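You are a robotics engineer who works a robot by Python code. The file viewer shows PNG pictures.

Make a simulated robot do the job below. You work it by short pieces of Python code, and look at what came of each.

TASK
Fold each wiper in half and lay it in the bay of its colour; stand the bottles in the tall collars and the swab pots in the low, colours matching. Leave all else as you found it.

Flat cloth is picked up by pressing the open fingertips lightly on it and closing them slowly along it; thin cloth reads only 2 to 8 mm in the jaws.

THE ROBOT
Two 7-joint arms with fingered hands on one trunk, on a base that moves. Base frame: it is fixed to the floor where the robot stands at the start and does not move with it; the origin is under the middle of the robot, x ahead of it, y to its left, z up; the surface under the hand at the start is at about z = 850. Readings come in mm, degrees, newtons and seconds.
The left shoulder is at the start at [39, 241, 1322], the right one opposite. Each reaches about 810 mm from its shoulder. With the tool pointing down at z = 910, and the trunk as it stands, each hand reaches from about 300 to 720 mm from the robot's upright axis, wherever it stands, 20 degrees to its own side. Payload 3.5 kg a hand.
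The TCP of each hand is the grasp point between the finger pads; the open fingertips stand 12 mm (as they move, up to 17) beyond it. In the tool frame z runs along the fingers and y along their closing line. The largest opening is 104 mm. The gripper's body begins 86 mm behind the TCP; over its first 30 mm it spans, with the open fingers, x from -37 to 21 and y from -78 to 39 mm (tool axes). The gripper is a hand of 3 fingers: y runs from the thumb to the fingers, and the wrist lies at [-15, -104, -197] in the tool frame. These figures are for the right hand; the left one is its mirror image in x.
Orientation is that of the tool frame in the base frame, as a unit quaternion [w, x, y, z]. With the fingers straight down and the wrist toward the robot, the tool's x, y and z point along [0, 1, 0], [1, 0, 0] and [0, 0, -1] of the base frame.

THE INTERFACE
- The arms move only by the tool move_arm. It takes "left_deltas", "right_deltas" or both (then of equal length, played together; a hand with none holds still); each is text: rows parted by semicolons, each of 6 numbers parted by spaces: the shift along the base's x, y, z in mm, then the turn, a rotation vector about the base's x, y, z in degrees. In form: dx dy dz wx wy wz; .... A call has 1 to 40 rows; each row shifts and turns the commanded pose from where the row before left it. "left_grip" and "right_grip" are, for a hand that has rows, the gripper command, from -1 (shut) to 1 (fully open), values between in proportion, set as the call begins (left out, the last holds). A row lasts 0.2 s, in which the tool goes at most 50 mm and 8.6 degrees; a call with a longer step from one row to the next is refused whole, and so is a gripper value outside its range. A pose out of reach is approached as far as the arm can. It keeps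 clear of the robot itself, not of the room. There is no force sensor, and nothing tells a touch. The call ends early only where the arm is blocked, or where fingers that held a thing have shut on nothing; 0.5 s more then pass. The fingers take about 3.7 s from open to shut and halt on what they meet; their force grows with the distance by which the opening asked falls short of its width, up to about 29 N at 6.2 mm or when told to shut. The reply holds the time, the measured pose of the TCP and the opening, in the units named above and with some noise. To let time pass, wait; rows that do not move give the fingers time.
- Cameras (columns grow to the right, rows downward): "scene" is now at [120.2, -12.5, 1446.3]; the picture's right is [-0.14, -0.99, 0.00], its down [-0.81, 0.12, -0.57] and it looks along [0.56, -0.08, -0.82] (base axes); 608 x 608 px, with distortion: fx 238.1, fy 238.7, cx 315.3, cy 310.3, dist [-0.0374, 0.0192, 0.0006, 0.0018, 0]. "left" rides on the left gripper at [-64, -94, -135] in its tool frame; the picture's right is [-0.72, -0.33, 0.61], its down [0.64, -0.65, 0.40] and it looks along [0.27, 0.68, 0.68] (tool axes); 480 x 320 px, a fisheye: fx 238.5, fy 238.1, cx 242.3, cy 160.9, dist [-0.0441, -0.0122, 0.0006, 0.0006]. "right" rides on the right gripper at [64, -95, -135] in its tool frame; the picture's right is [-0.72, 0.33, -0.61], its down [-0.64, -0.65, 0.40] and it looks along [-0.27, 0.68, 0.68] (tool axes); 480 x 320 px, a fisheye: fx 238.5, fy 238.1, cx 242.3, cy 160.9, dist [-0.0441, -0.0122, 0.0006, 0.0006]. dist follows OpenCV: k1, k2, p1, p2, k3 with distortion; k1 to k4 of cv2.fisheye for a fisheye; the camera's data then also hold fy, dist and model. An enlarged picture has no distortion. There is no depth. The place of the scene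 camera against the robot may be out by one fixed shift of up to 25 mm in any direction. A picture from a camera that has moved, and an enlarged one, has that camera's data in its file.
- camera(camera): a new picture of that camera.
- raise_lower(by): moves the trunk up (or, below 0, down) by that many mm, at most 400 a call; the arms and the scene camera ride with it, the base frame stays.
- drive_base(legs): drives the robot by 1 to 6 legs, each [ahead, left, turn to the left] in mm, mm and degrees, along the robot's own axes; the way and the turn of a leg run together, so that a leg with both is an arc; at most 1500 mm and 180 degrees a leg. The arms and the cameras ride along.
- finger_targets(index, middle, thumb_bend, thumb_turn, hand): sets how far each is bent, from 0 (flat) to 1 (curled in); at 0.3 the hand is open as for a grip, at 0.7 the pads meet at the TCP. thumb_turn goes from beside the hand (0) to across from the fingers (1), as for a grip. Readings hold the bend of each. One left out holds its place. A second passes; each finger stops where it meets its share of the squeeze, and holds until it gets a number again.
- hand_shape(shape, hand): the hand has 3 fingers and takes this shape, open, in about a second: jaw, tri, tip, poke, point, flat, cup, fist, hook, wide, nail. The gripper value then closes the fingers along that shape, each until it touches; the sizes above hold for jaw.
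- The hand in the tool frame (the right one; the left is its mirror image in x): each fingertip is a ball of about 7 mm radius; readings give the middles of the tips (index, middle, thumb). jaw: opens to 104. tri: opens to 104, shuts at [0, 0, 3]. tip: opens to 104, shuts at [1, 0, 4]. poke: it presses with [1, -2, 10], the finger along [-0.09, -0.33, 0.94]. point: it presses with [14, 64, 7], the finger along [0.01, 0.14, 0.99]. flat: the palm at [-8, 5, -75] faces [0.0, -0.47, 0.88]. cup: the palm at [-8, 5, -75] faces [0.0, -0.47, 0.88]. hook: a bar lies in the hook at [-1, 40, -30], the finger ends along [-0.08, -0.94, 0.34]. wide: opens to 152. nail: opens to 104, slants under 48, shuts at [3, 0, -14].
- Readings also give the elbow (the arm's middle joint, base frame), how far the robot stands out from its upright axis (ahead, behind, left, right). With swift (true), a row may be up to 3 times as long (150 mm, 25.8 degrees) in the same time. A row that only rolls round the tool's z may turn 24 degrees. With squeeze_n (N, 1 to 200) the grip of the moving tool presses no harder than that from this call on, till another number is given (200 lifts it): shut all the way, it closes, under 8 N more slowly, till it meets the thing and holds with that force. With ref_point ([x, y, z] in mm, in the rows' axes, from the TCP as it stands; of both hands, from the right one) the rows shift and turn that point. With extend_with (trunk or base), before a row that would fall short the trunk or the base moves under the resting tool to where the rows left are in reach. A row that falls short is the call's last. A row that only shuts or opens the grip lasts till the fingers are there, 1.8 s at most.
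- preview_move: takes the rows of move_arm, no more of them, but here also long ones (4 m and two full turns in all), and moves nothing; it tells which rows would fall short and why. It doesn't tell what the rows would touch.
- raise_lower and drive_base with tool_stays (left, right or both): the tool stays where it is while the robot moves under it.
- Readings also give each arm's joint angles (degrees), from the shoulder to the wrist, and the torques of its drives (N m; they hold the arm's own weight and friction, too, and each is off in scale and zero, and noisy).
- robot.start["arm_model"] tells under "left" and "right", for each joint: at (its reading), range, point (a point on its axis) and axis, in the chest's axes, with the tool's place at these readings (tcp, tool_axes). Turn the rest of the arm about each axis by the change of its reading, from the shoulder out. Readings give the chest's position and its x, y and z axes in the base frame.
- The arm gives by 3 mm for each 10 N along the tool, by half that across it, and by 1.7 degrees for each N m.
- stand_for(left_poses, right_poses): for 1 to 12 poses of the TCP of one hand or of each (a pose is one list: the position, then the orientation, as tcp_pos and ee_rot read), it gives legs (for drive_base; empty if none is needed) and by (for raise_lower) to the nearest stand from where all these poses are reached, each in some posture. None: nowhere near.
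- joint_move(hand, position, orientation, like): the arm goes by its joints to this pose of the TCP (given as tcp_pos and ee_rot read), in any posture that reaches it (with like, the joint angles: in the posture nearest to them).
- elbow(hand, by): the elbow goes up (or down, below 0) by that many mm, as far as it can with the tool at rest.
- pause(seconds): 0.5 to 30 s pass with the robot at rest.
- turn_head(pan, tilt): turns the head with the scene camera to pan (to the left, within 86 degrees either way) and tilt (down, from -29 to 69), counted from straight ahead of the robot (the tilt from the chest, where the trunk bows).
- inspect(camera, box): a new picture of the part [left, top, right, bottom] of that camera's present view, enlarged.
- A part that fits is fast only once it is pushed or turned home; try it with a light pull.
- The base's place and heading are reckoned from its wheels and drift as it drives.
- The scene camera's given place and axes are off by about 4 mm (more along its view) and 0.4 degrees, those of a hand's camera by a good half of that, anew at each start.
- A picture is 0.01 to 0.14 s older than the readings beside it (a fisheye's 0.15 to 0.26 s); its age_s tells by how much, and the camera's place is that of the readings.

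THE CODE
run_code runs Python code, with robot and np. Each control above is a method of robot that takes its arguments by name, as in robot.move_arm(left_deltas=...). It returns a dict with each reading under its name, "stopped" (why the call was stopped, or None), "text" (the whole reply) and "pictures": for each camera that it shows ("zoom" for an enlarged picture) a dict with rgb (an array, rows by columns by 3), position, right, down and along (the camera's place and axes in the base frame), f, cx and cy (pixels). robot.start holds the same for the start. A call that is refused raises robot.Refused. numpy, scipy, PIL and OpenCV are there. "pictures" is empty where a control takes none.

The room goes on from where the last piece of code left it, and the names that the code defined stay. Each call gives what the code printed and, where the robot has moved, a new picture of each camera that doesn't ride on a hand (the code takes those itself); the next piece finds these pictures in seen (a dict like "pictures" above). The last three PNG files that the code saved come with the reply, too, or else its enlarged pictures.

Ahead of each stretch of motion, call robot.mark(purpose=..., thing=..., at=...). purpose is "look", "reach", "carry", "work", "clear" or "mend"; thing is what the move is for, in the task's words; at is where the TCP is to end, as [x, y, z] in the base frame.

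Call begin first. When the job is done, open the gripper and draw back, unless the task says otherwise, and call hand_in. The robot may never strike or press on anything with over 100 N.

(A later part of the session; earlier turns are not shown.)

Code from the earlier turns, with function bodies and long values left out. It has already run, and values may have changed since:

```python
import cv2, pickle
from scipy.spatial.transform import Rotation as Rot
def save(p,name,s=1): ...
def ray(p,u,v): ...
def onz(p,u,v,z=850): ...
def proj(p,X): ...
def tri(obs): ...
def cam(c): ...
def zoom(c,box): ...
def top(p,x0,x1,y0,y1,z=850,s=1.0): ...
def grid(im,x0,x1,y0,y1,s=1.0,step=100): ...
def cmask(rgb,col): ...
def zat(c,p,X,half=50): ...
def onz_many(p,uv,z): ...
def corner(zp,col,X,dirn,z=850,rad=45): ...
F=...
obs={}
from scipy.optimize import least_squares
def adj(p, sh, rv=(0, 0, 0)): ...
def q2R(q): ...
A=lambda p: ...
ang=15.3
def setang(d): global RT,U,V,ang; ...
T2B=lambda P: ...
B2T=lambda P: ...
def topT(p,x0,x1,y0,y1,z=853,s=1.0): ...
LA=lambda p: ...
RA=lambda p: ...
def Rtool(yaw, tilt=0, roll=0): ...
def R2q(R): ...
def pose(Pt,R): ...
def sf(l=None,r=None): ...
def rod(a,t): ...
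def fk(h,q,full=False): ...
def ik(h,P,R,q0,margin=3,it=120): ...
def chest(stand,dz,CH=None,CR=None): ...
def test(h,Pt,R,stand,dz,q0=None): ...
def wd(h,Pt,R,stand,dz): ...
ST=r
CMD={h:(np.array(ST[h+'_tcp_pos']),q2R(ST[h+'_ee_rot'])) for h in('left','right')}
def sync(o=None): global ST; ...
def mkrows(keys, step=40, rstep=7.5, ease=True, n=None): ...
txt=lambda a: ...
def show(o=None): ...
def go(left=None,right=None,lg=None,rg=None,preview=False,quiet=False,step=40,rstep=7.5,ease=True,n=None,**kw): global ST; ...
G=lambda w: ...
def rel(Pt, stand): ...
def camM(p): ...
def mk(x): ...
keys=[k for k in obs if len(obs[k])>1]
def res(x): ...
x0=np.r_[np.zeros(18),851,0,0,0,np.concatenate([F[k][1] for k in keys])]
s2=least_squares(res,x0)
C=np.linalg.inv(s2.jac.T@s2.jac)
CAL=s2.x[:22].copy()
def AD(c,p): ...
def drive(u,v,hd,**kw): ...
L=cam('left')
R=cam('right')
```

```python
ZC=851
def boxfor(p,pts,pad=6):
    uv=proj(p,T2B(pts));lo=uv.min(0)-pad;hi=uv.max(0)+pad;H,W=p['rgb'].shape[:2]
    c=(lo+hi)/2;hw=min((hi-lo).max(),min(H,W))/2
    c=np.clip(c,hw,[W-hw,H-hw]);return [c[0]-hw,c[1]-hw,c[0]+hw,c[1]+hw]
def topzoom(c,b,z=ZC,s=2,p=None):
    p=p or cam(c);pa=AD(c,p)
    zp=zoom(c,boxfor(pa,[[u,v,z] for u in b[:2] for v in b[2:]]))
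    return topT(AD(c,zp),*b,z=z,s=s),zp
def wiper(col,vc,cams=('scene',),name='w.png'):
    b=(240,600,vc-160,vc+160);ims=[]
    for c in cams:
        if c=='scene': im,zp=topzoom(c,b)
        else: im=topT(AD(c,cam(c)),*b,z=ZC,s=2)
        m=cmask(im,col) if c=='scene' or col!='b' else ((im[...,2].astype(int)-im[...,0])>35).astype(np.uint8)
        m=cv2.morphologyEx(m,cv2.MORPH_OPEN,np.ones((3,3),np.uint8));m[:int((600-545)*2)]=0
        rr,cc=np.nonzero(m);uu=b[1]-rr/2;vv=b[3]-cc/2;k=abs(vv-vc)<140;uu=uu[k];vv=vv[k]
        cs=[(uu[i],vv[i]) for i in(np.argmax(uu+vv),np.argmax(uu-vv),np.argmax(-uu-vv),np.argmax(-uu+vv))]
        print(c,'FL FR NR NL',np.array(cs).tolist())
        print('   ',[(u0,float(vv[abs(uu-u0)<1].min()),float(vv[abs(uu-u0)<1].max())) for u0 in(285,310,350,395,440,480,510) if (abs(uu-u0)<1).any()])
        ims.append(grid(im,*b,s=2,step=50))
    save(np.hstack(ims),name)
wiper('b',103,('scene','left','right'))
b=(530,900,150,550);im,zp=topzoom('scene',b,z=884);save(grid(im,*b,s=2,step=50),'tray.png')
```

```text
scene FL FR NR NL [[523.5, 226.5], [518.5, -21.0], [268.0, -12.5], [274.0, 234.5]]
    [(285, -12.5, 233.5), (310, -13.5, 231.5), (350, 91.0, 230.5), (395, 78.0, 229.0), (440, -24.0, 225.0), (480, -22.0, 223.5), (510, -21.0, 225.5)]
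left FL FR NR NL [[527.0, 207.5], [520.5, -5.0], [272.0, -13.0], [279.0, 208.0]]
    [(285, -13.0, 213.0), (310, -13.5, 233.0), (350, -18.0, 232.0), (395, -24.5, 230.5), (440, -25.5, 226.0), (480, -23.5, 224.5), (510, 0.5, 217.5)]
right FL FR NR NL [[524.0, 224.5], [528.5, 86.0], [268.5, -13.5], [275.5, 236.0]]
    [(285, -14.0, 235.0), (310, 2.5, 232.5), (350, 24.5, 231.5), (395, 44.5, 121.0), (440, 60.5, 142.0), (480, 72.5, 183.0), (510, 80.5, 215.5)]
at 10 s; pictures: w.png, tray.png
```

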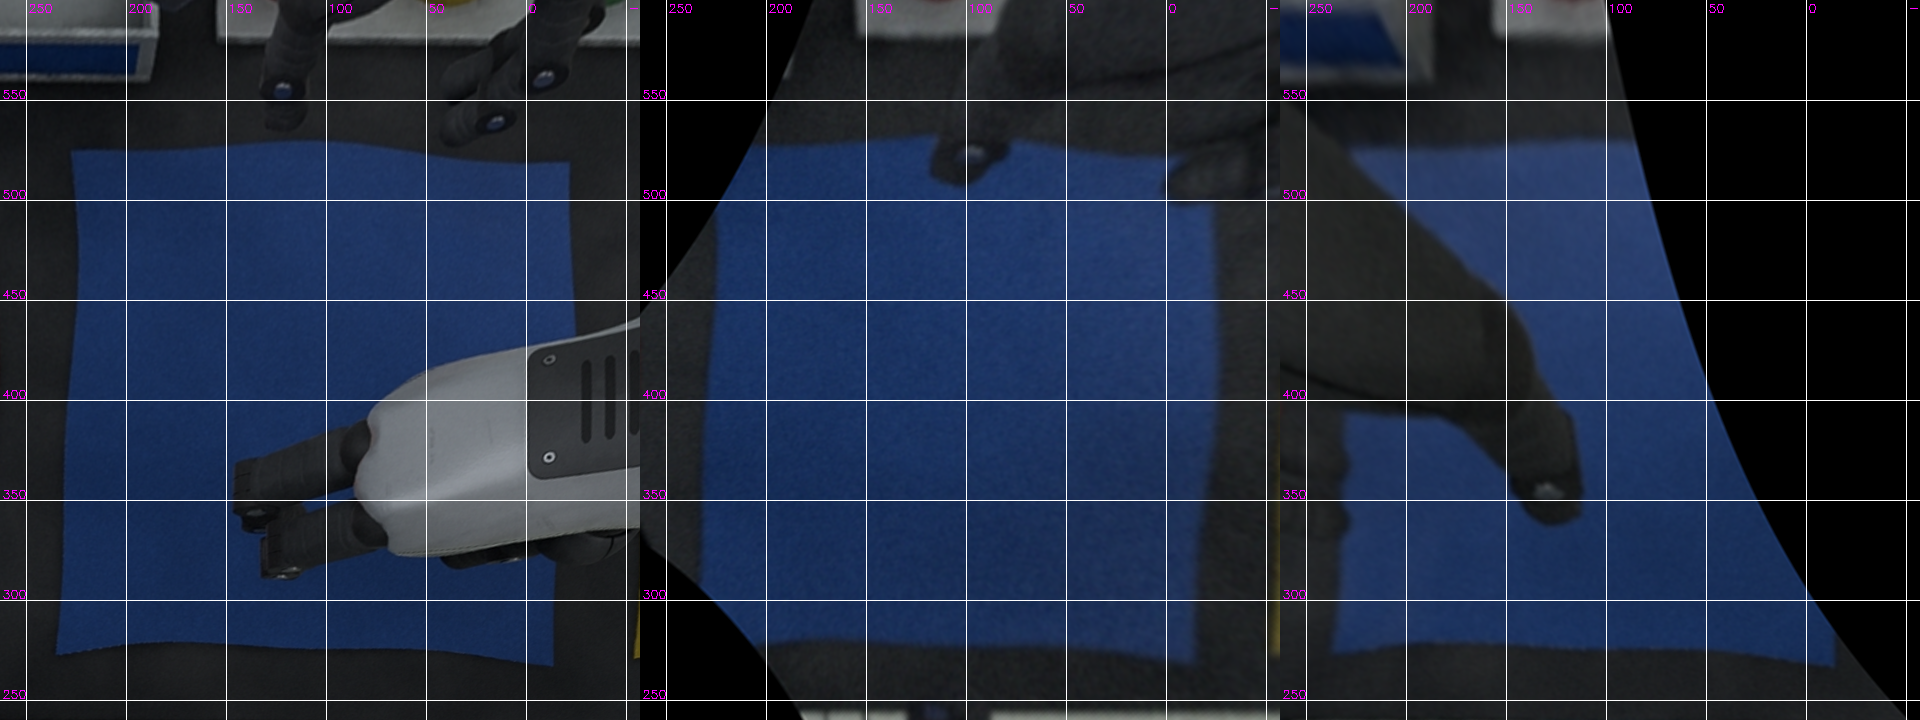

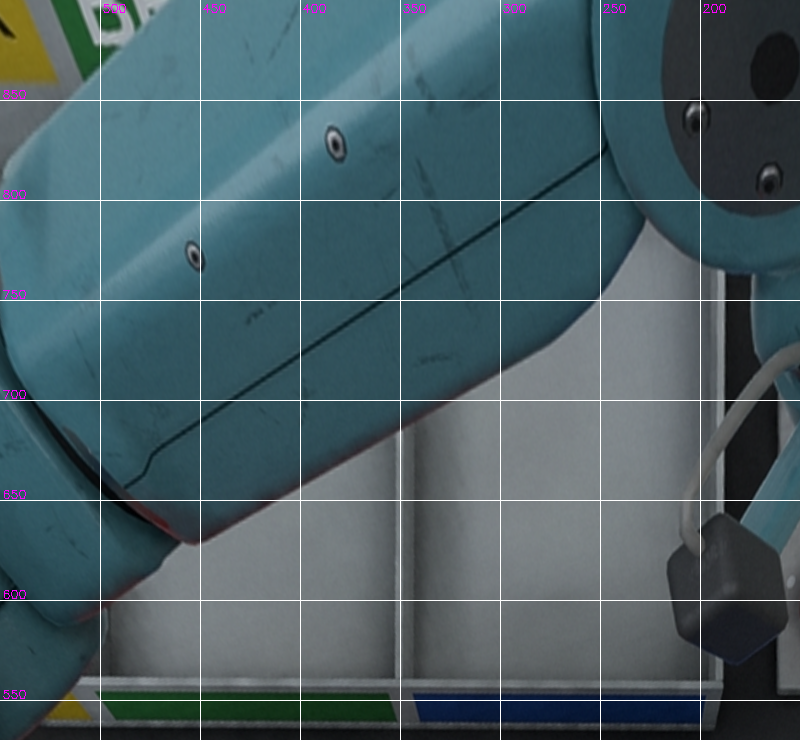

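```python
RL=Rtool(-92.5);RR=Rtool(87.5)
o=go(left=[([484,101,905],RL),([484,101,865],RL)],right=[([314,109.3,905],RR),([314,109.3,865],RR)],step=25)
def tipzoom(name='tz.png',half=45):
    ims=[]
    for h in('left','right'):
        p=cam(h);ims.append(zat(h,p,ST[h+'_tcp_pos'],half)['rgb'])
    save(np.hstack(ims),name,1.5)
tipzoom()
```

```text
t 11.0 stopped None base [-28.0, 270.9, -3.5] chest [23.6, 269.0, 1183.5] out [500.0, 240.0, 400.0, 470.0]
  left T [484.1 101.  864.9] err [ 0.1  0.  -0.1] rerr 0.2 open 50.7 bend [0.5, 0.51, 0.51, 1.0] q [58.1, 21.9, -60.5, 99.9, 60.1, -68.8, -9.6] elb [ 449.  473. 1004.]
     tips [[-5.9, 32.9, 4.1], [11.3, 31.3, 3.1], [-0.4, -33.4, 2.9]] tq [11.04, 0.2, 5.81, 3.56, -0.02, 0.57, -0.05]
  right T [314.  109.5 864.2] err [ 0.   0.2 -0.8] rerr 0.2 open 50.7 bend [0.5, 0.51, 0.5, 1.0] q [45.0, 35.9, -56.1, 126.6, 75.1, -79.6, -34.9] elb [ 137. -188.  983.]
     tips [[6.6, 33.1, 3.3], [-10.6, 33.1, 2.2], [0.4, -33.7, 2.9]] tq [7.98, 1.73, 5.19, 3.27, 0.35, 0.56, 0.03]
at 11 s; pictures: scene, tz.png
```

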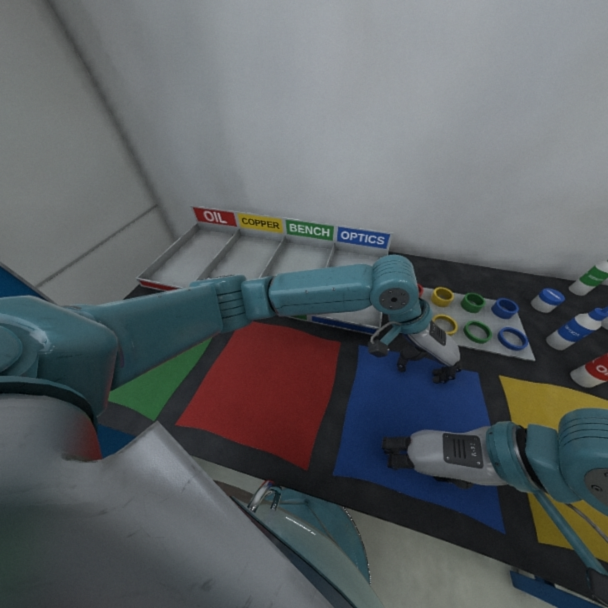

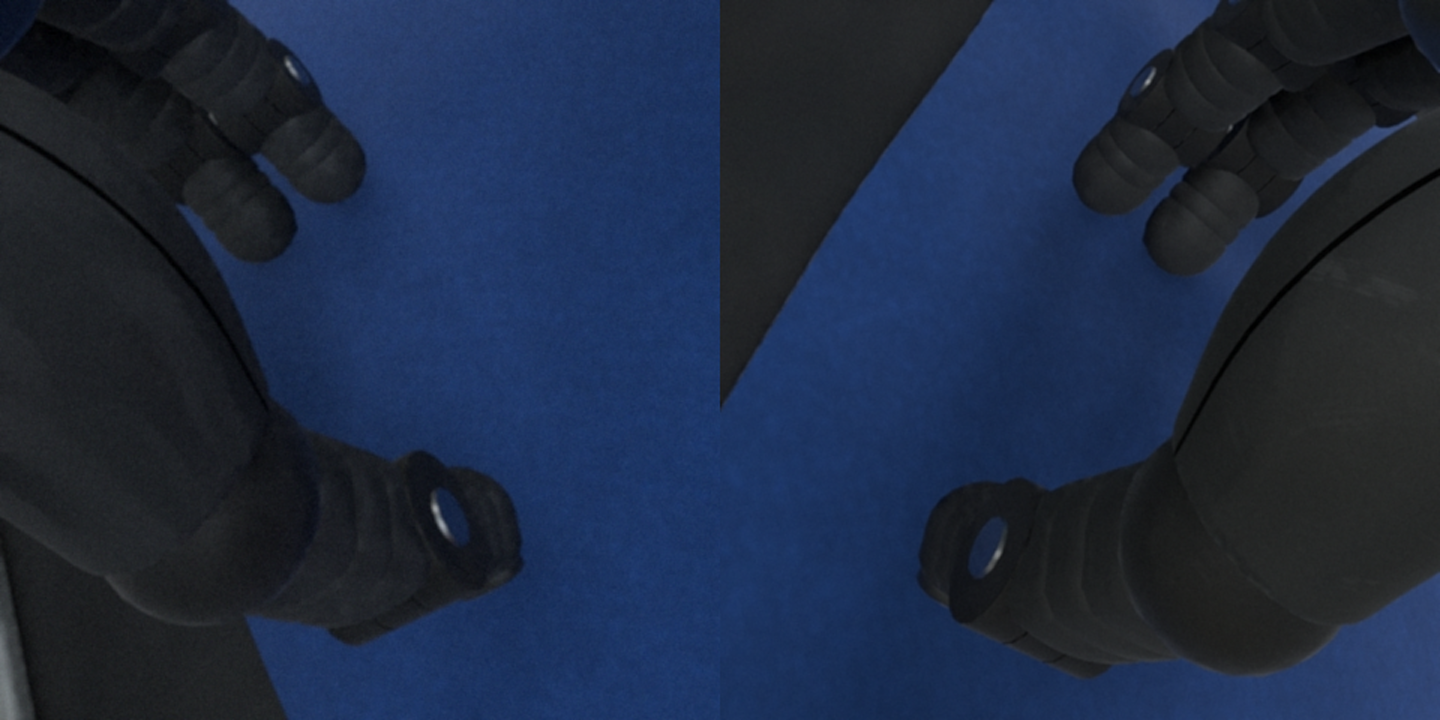

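```python
robot.mark(purpose='reach',thing='blue wiper',at=list(map(float,T2B([484,101,859.5]))))
o=go(left=[([484,101,859.5],RL)],right=[([314,109.3,859.5],RR)],n=2)
tipzoom()
```

```text
t 11.9 stopped None base [-28.0, 270.9, -3.5] chest [22.9, 269.1, 1183.7] out [500.0, 240.0, 400.0, 470.0]
  left T [484.1 100.9 862.4] err [ 0.1 -0.1  2.9] rerr 0.3 open 51.4 bend [0.51, 0.51, 0.51, 1.0] q [57.9, 21.8, -60.6, 99.5, 59.9, -68.5, -9.8] elb [ 448.  473. 1003.]
     tips [[-6.0, 32.5, 3.7], [11.3, 31.3, 3.1], [-0.4, -33.4, 2.9]] tq [9.63, 0.92, 4.21, 2.87, -0.21, 0.01, -0.09]
  right T [313.7 110.  862.1] err [-0.3  0.7  2.6] rerr 0.3 open 51.1 bend [0.51, 0.51, 0.5, 1.0] q [44.6, 36.1, -56.1, 126.4, 74.8, -79.1, -35.4] elb [ 136. -187.  982.]
     tips [[5.4, 32.0, 3.5], [-9.9, 32.7, 2.6], [-0.1, -33.4, 3.5]] tq [6.88, 2.58, 3.91, 2.15, 0.12, -0.01, -0.02]
at 12 s; pictures: scene, tz.png
```

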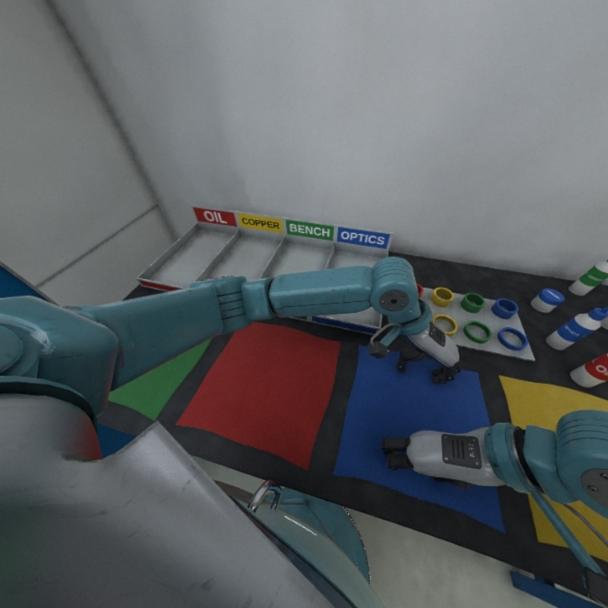

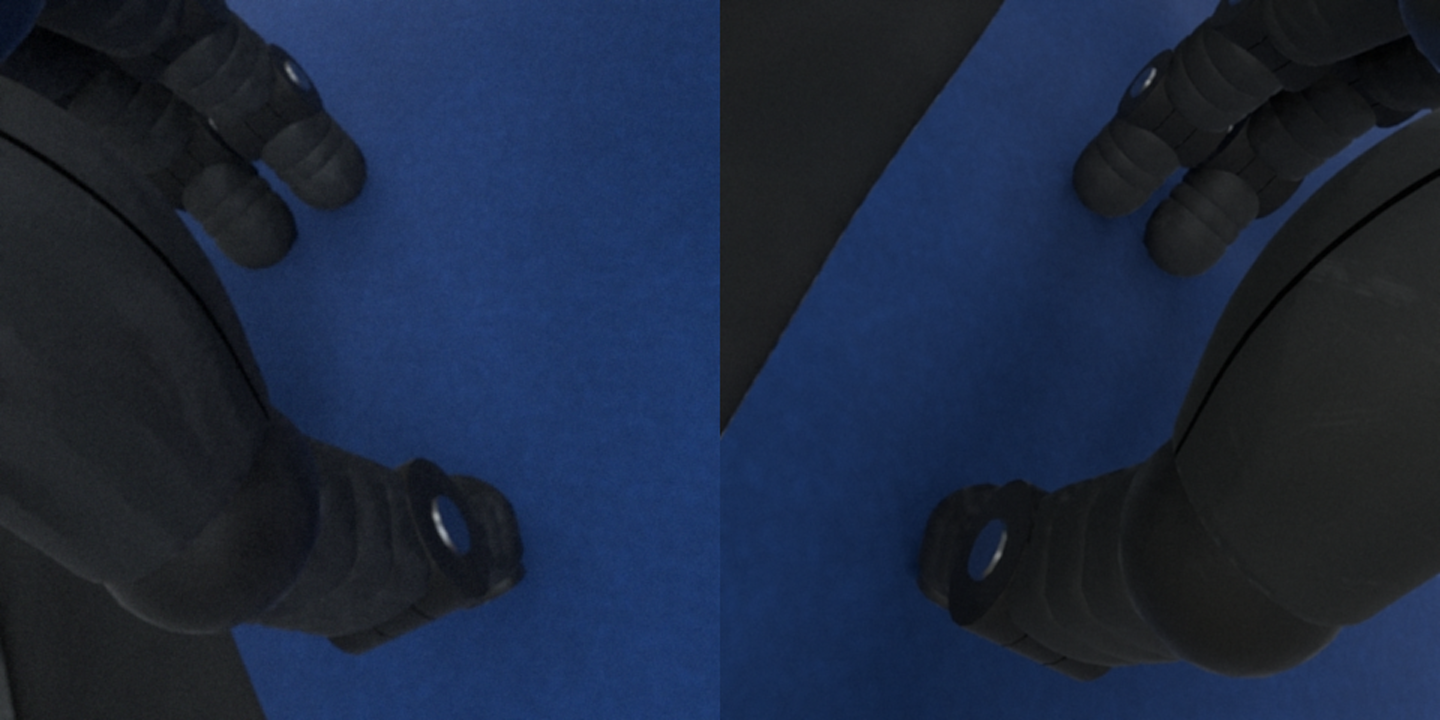

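```python
def tips(o=None):
    o=o or ST
    for h in('left','right'):
        R_=q2R(o[h+'_ee_rot']);print(h,B2T(np.array(o[h+'_tcp_pos'])+np.array(o[h+'_fingertips'])@R_.T).round(1).tolist(),'rot err tool',np.degrees(Rot.from_matrix(CMD[h][1].T@R_).as_rotvec()).round(2))
tips()
p=cam('scene');z1=zat('scene',AD('scene',p),ST['left_tcp_pos'],40);z2=zat('scene',AD('scene',p),ST['right_tcp_pos'],50)
save(np.hstack([z1['rgb'],z2['rgb']]),'sz.png')
```

```text
left [[476.7, 68.7, 858.7], [494.0, 69.1, 859.4], [485.3, 134.3, 859.5]] rot err tool [-0.03  0.23  0.1 ]
right [[309.8, 142.2, 858.6], [325.1, 142.2, 859.6], [312.3, 76.6, 858.6]] rot err tool [-0.09 -0.24  0.1 ]
at 12 s; pictures: sz.png
```

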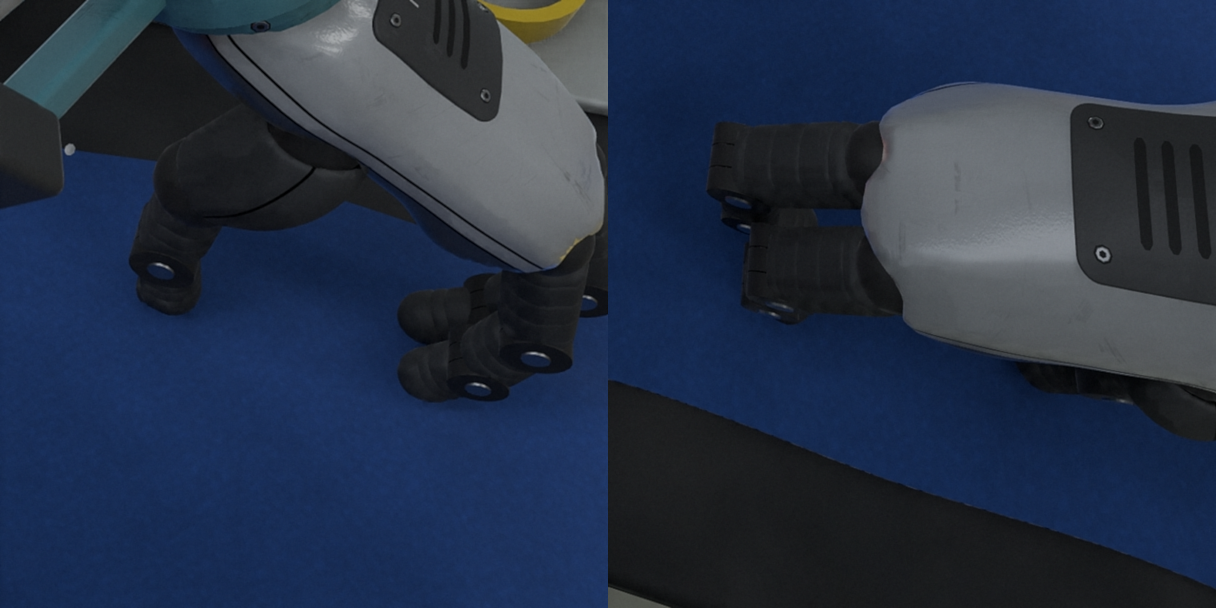

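```python
def grip(lg=None,rg=None,n=1,quiet=False,**kw):
    global ST
    a={};z='; '.join(['0 0 0 0 0 0']*n)
    if lg is not None:a.update(left_deltas=z,left_grip=float(lg))
    if rg is not None:a.update(right_deltas=z,right_grip=float(rg))
    o=robot.move_arm(**a,**kw);ST=o
    if not quiet: show(o)
    return o
robot.mark(purpose='work',thing='blue wiper',at=list(map(float,T2B([484,101,859.5]))))
o=grip(-1,-1,n=2);tips()
tipzoom(half=60)
p=cam('scene');save(zat('scene',AD('scene',p),T2B([400,105,860]),95),'sz.png',1.5)
```

```text
t 14.6 stopped None base [-28.0, 270.9, -3.5] chest [23.3, 269.1, 1183.5] out [500.0, 240.0, 400.0, 470.0]
  left T [484.2 101.1 860.9] err [0.2 0.1 1.4] rerr 0.3 open 8.9 bend [0.7, 0.72, 0.67, 1.0] q [57.7, 21.9, -60.7, 99.5, 59.8, -68.2, -10.0] elb [ 447.  474. 1003.]
     tips [[-4.8, 10.7, 1.8], [8.6, 1.1, 2.4], [-4.0, -1.0, -2.0]] tq [10.27, 1.04, 4.97, 3.49, 0.02, 0.12, -0.01]
  right T [314.6 110.3 861.4] err [0.6 1.  1.9] rerr 0.2 open 8.9 bend [0.67, 0.71, 0.7, 1.0] q [44.6, 35.9, -56.2, 126.2, 74.8, -79.1, -35.4] elb [ 136. -187.  982.]
     tips [[5.7, 13.1, 2.9], [-9.8, 6.6, 0.9], [3.5, 3.9, -2.0]] tq [7.9, 2.92, 4.34, 2.05, -0.28, -0.44, -0.12]
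left [[478.9, 90.6, 859.1], [492.7, 99.6, 858.5], [480.2, 102.3, 862.9]] rot err tool [-0.26  0.2   0.1 ]
right [[309.5, 123.6, 858.5], [324.7, 116.4, 860.5], [311.2, 114.3, 863.4]] rot err tool [-0.1  -0.13  0.1 ]
at 16 s; pictures: scene, tz.png, sz.png
```

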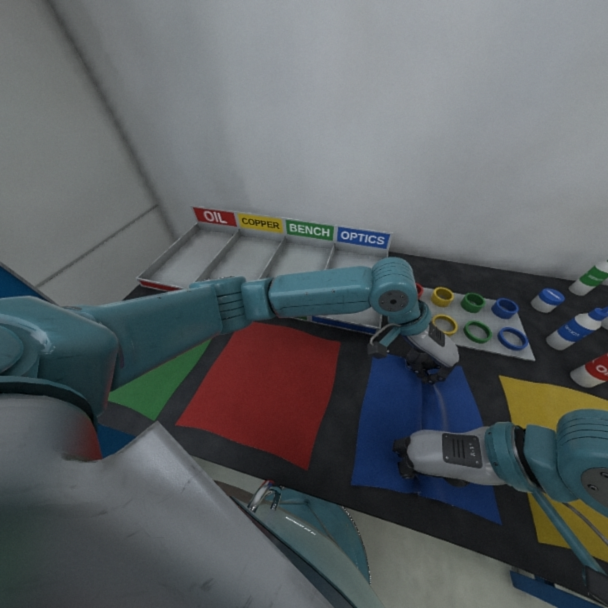

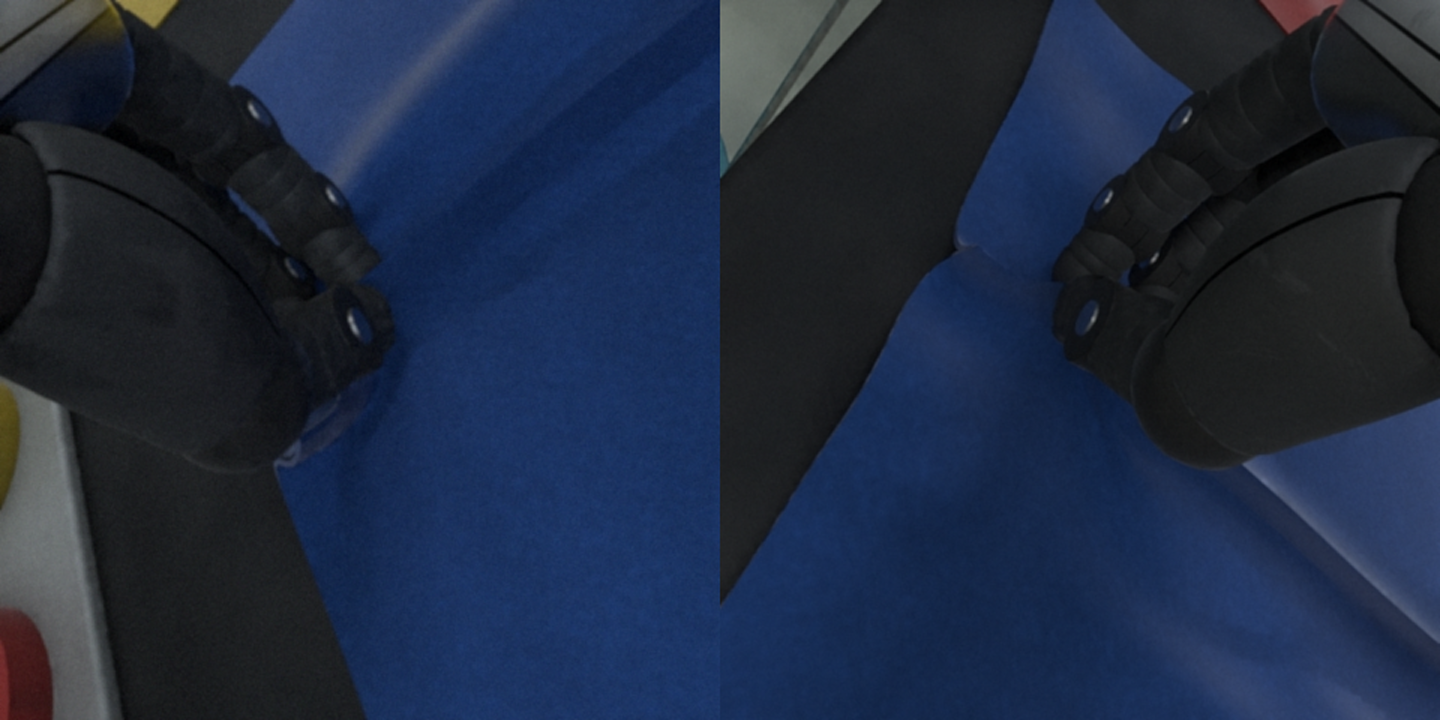

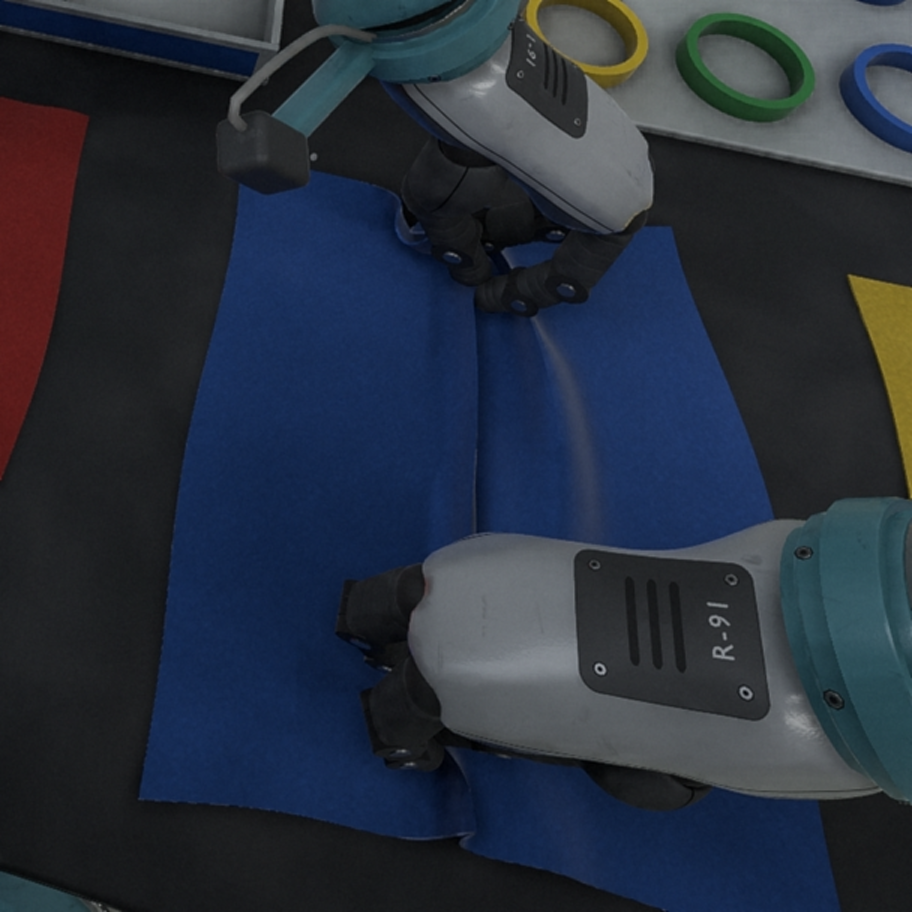

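```python
wiper('b',103,('scene',))
robot.mark(purpose='work',thing='blue wiper',at=list(map(float,T2B([484,101,985]))))
o=go(left=[([484,101,880],RL),([486,102,985],RL)],right=[([314,109.3,880],RR),([316,108,985],RR)],step=14)
L=cam('left');R=cam('right');save(np.hstack([L['rgb'],R['rgb']]),'LR.png',1.6)
p=cam('scene');save(zat('scene',AD('scene',p),T2B([400,105,920]),110),'sz.png',1.5)
```

```text
scene FL FR NR NL [[501.5, 194.0], [526.0, 10.5], [277.0, -10.5], [269.0, 204.0]]
    [(285, -10.0, 203.5), (310, -8.5, 202.5), (350, 144.0, 204.0), (395, 13.0, 202.5), (440, -9.0, 197.5), (480, 0.5, 194.5), (510, 7.0, 165.5)]
t 18.1 stopped None base [-28.0, 270.9, -3.5] chest [23.6, 269.0, 1183.5] out [500.0, 240.0, 390.0, 460.0]
  left T [485.6 102.3 984.9] err [-0.4  0.3 -0.1] rerr 0.2 open 0.0 bend [0.7, 0.75, 0.77, 1.0] q [70.0, 20.4, -54.0, 104.5, 69.0, -81.8, -2.3] elb [ 479.  456. 1057.]
     tips [[-11.5, 6.0, 1.4], [11.0, -10.7, -1.4], [-1.8, 8.1, -3.1]] tq [13.48, 0.7, 6.66, 1.61, -0.7, 0.44, -0.12]
  right T [316.8 108.1 984.6] err [ 0.8  0.1 -0.4] rerr 0.2 open 1.9 bend [0.7, 0.69, 0.77, 1.0] q [60.5, 32.0, -47.8, 131.4, 90.5, -89.9, -20.4] elb [ 195. -192. 1032.]
     tips [[7.5, 9.2, 3.0], [-9.9, 8.3, 4.6], [1.4, 7.7, -3.0]] tq [9.33, 0.1, 4.7, 1.71, 1.08, 0.19, 0.18]
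at 19 s; pictures: scene, w.png, LR.png, sz.png
```

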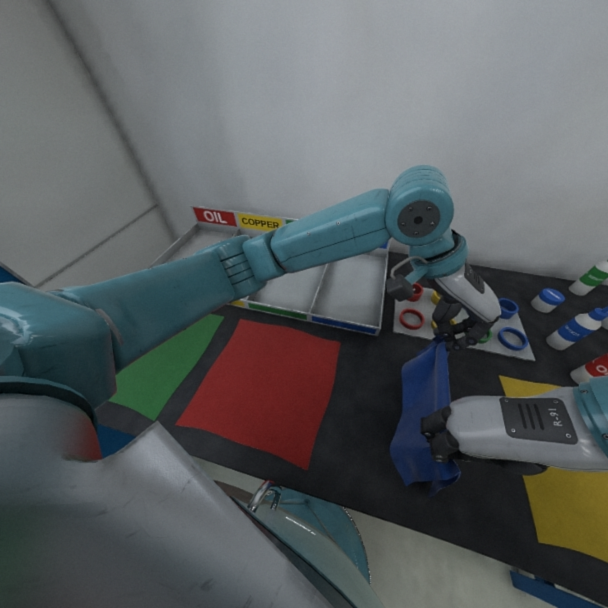

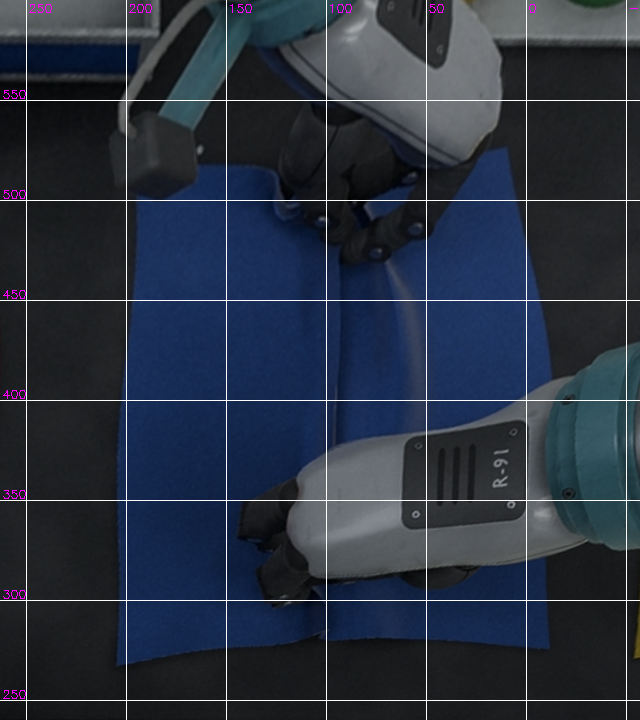

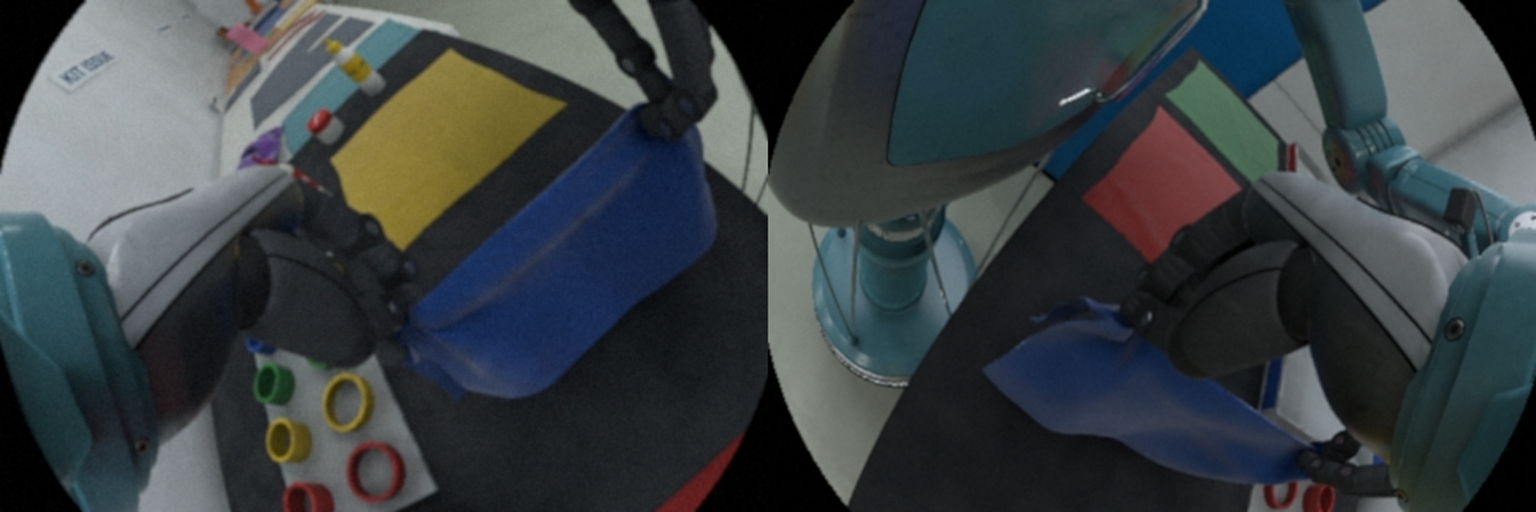

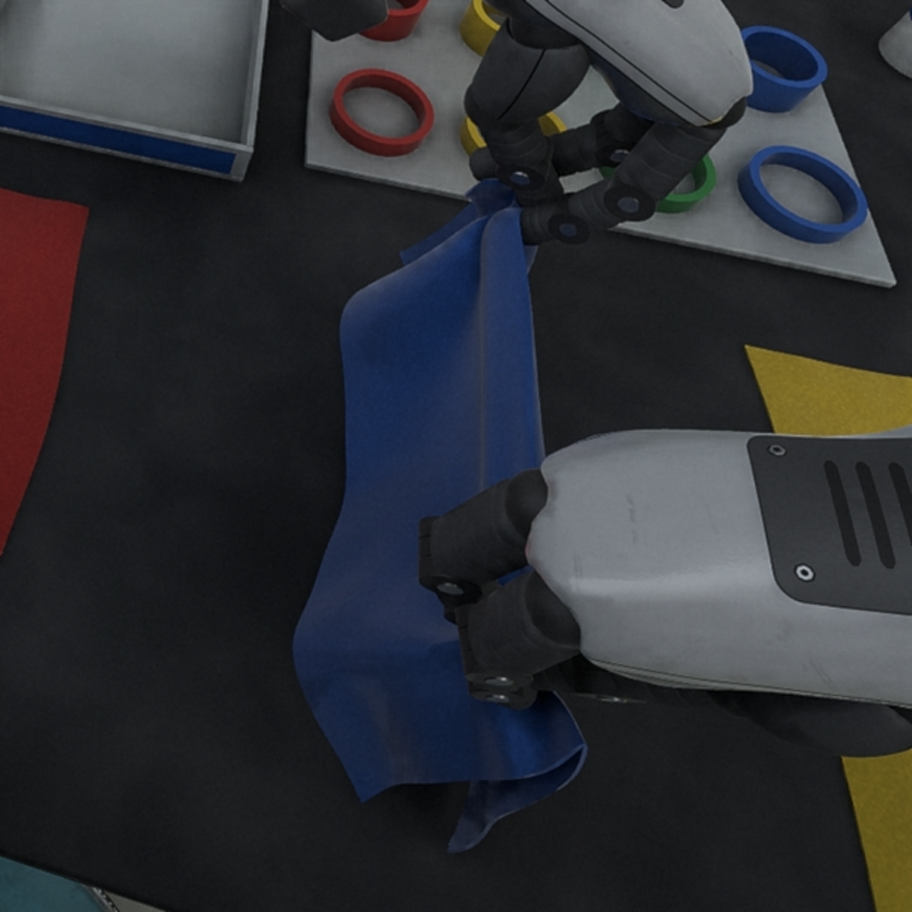

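```python
zs=zat('scene',AD('scene',p),T2B([400,105,920]),110)
zr=zoom('right',[110,130,370,320]);zl=zoom('left',[220,40,480,300])
save(zr,'zr.png',2);save(zl,'zl.png',2);print(zr['rgb'].shape,zl['rgb'].shape)
for a,b in(((362,799),(1030-768,320)),((450,851),(985-768,370)),((362,799),(985-768,370)),((450,851),(1030-768,320))):
    X,e=tri([(AD('scene',zs),a[0]/1.5,a[1]/1.5),(AD('right',R),b[0]/1.6,b[1]/1.6)]);print(B2T(X).round(),np.round(e,1))
X,e=tri([(AD('scene',zs),402/1.5,258/1.5),(AD('left',L),460/1.6,397/1.6)]);print(B2T(X).round(),np.round(e,1))
```

```text
(480, 480, 3) (480, 480, 3)
[286. 128. 878.] [1.3 1.3]
[282.  87. 846.] [0.3 0.3]
[293. 102. 788.] [4. 4.]
[277. 111. 914.] [4.2 4.2]
[521. 105. 868.] [1.6 1.6]
at 19 s; pictures: zr.png, zl.png
```

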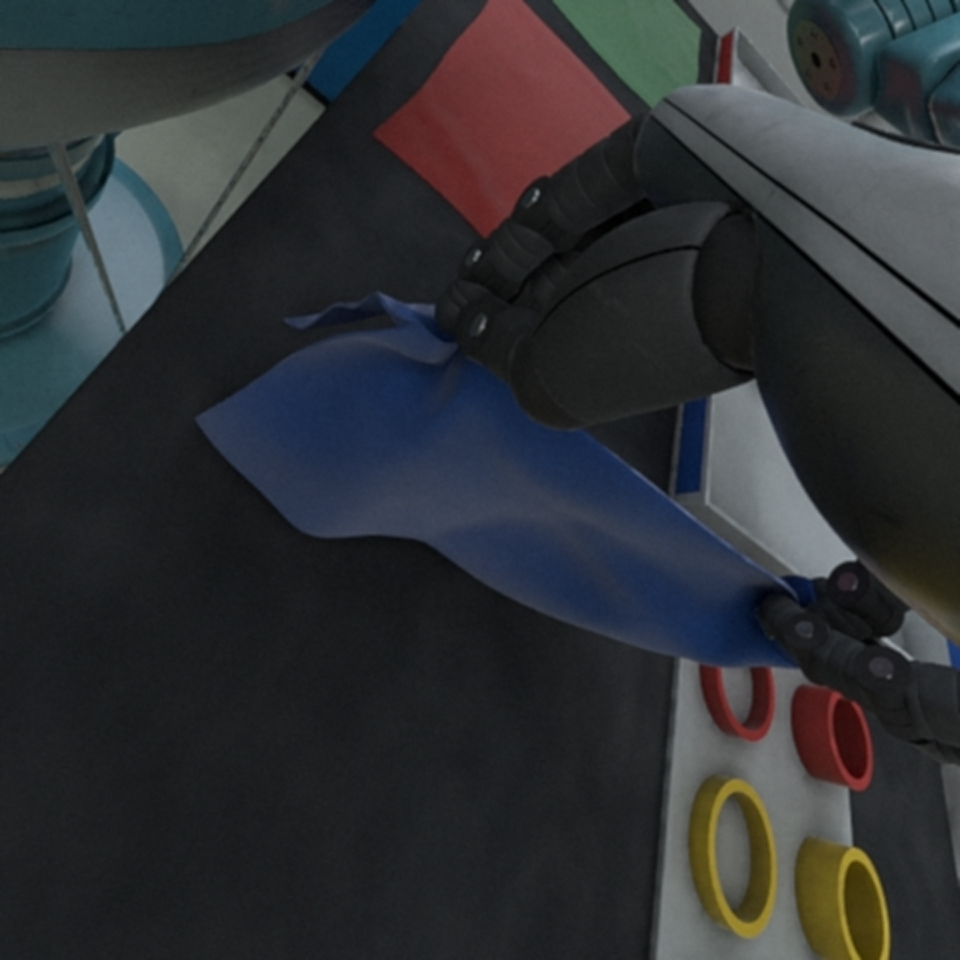

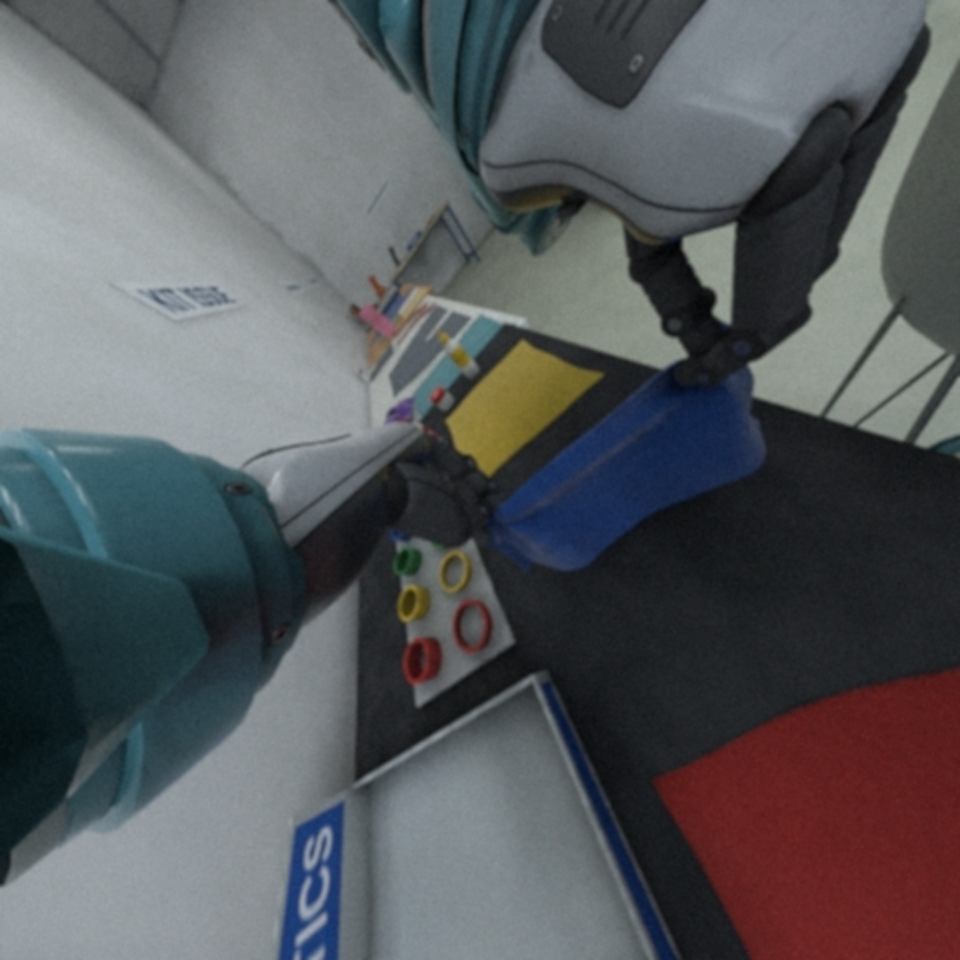

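```python
def pair(uc,v,z,roll=0,dv=0,yaw=0,half=85,tilt=0):
    return ([uc+half,v,z],Rtool(-90+yaw,-tilt,roll)),([uc-half,v+dv,z],Rtool(90+yaw,tilt,-roll))
def go2(ps,**kw): return go(left=[p[0] for p in ps],right=[p[1] for p in ps],**kw)
path=[pair(430,115,1045,3,4,-2),pair(600,230,1050,14),pair(702,350,1030,24),pair(702,335,970,24),pair(702,215,898,24)]
o=go2(path,preview=True,step=30)
```

```text
23 rows: every row is in reach
left fingertips at the last pose, as now bent (base frame): [[683.0, 425.0, 891.0], [696.0, 446.0, 902.0], [690.0, 425.0, 900.0]]
right fingertips at the last pose, as now bent (base frame): [[521.0, 392.0, 892.0], [536.0, 395.0, 898.0], [524.0, 390.0, 900.0]]
at 19 s; pictures: scene
```

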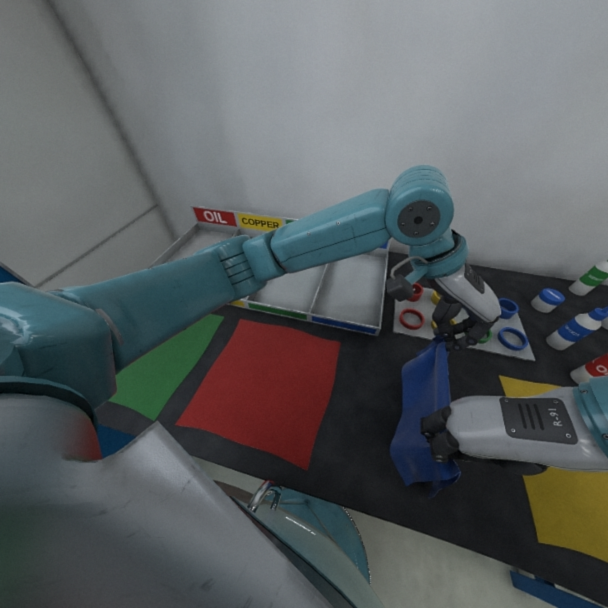

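```python
robot.mark(purpose='carry',thing='blue wiper',at=list(map(float,T2B([787,215,898]))))
o=go2([pair(425,113,1045,3,4,-2),pair(600,230,1050,14),pair(702,350,1020,22)],step=30)
def views(P,half=110):
    global L,R,p,zs
    L=cam('left');R=cam('right');save(np.hstack([L['rgb'],R['rgb']]),'LR.png',2)
    p=cam('scene');zs=zat('scene',AD('scene',p),T2B(P),half);save(zs,'sz.png',1.5)
views([702,330,920],80)
```

```text
t 23.1 stopped None base [-28.0, 270.8, -3.5] chest [23.7, 268.8, 1183.5] out [680.0, 240.0, 500.0, 310.0]
  left T [ 785.1  349.4 1019.8] err [-1.9 -0.6 -0.2] rerr 0.4 open 0.0 bend [0.7, 0.75, 0.79, 1.0] q [77.3, 40.5, -39.2, 63.0, 80.3, -77.6, -66.6] elb [ 485.  558. 1115.]
     tips [[-8.6, 8.5, 2.9], [9.8, -9.9, -0.7], [1.2, 10.8, -5.0]] tq [14.03, 5.17, 5.89, 2.34, -0.6, 1.64, -0.45]
  right T [ 613.5  341.7 1022. ] err [-3.5 -8.3  2. ] rerr 0.5 open 1.9 bend [0.69, 0.69, 0.77, 1.0] q [102.6, -23.5, -90.2, 40.8, 110.8, -52.3, -58.6] elb [ 335.   64. 1200.]
     tips [[7.7, 9.2, 4.4], [-9.1, 8.1, 5.3], [1.4, 7.7, -3.0]] tq [12.12, -1.35, 5.5, 1.93, 1.28, -0.6, 0.32]
at 24 s; pictures: scene, LR.png, sz.png
```

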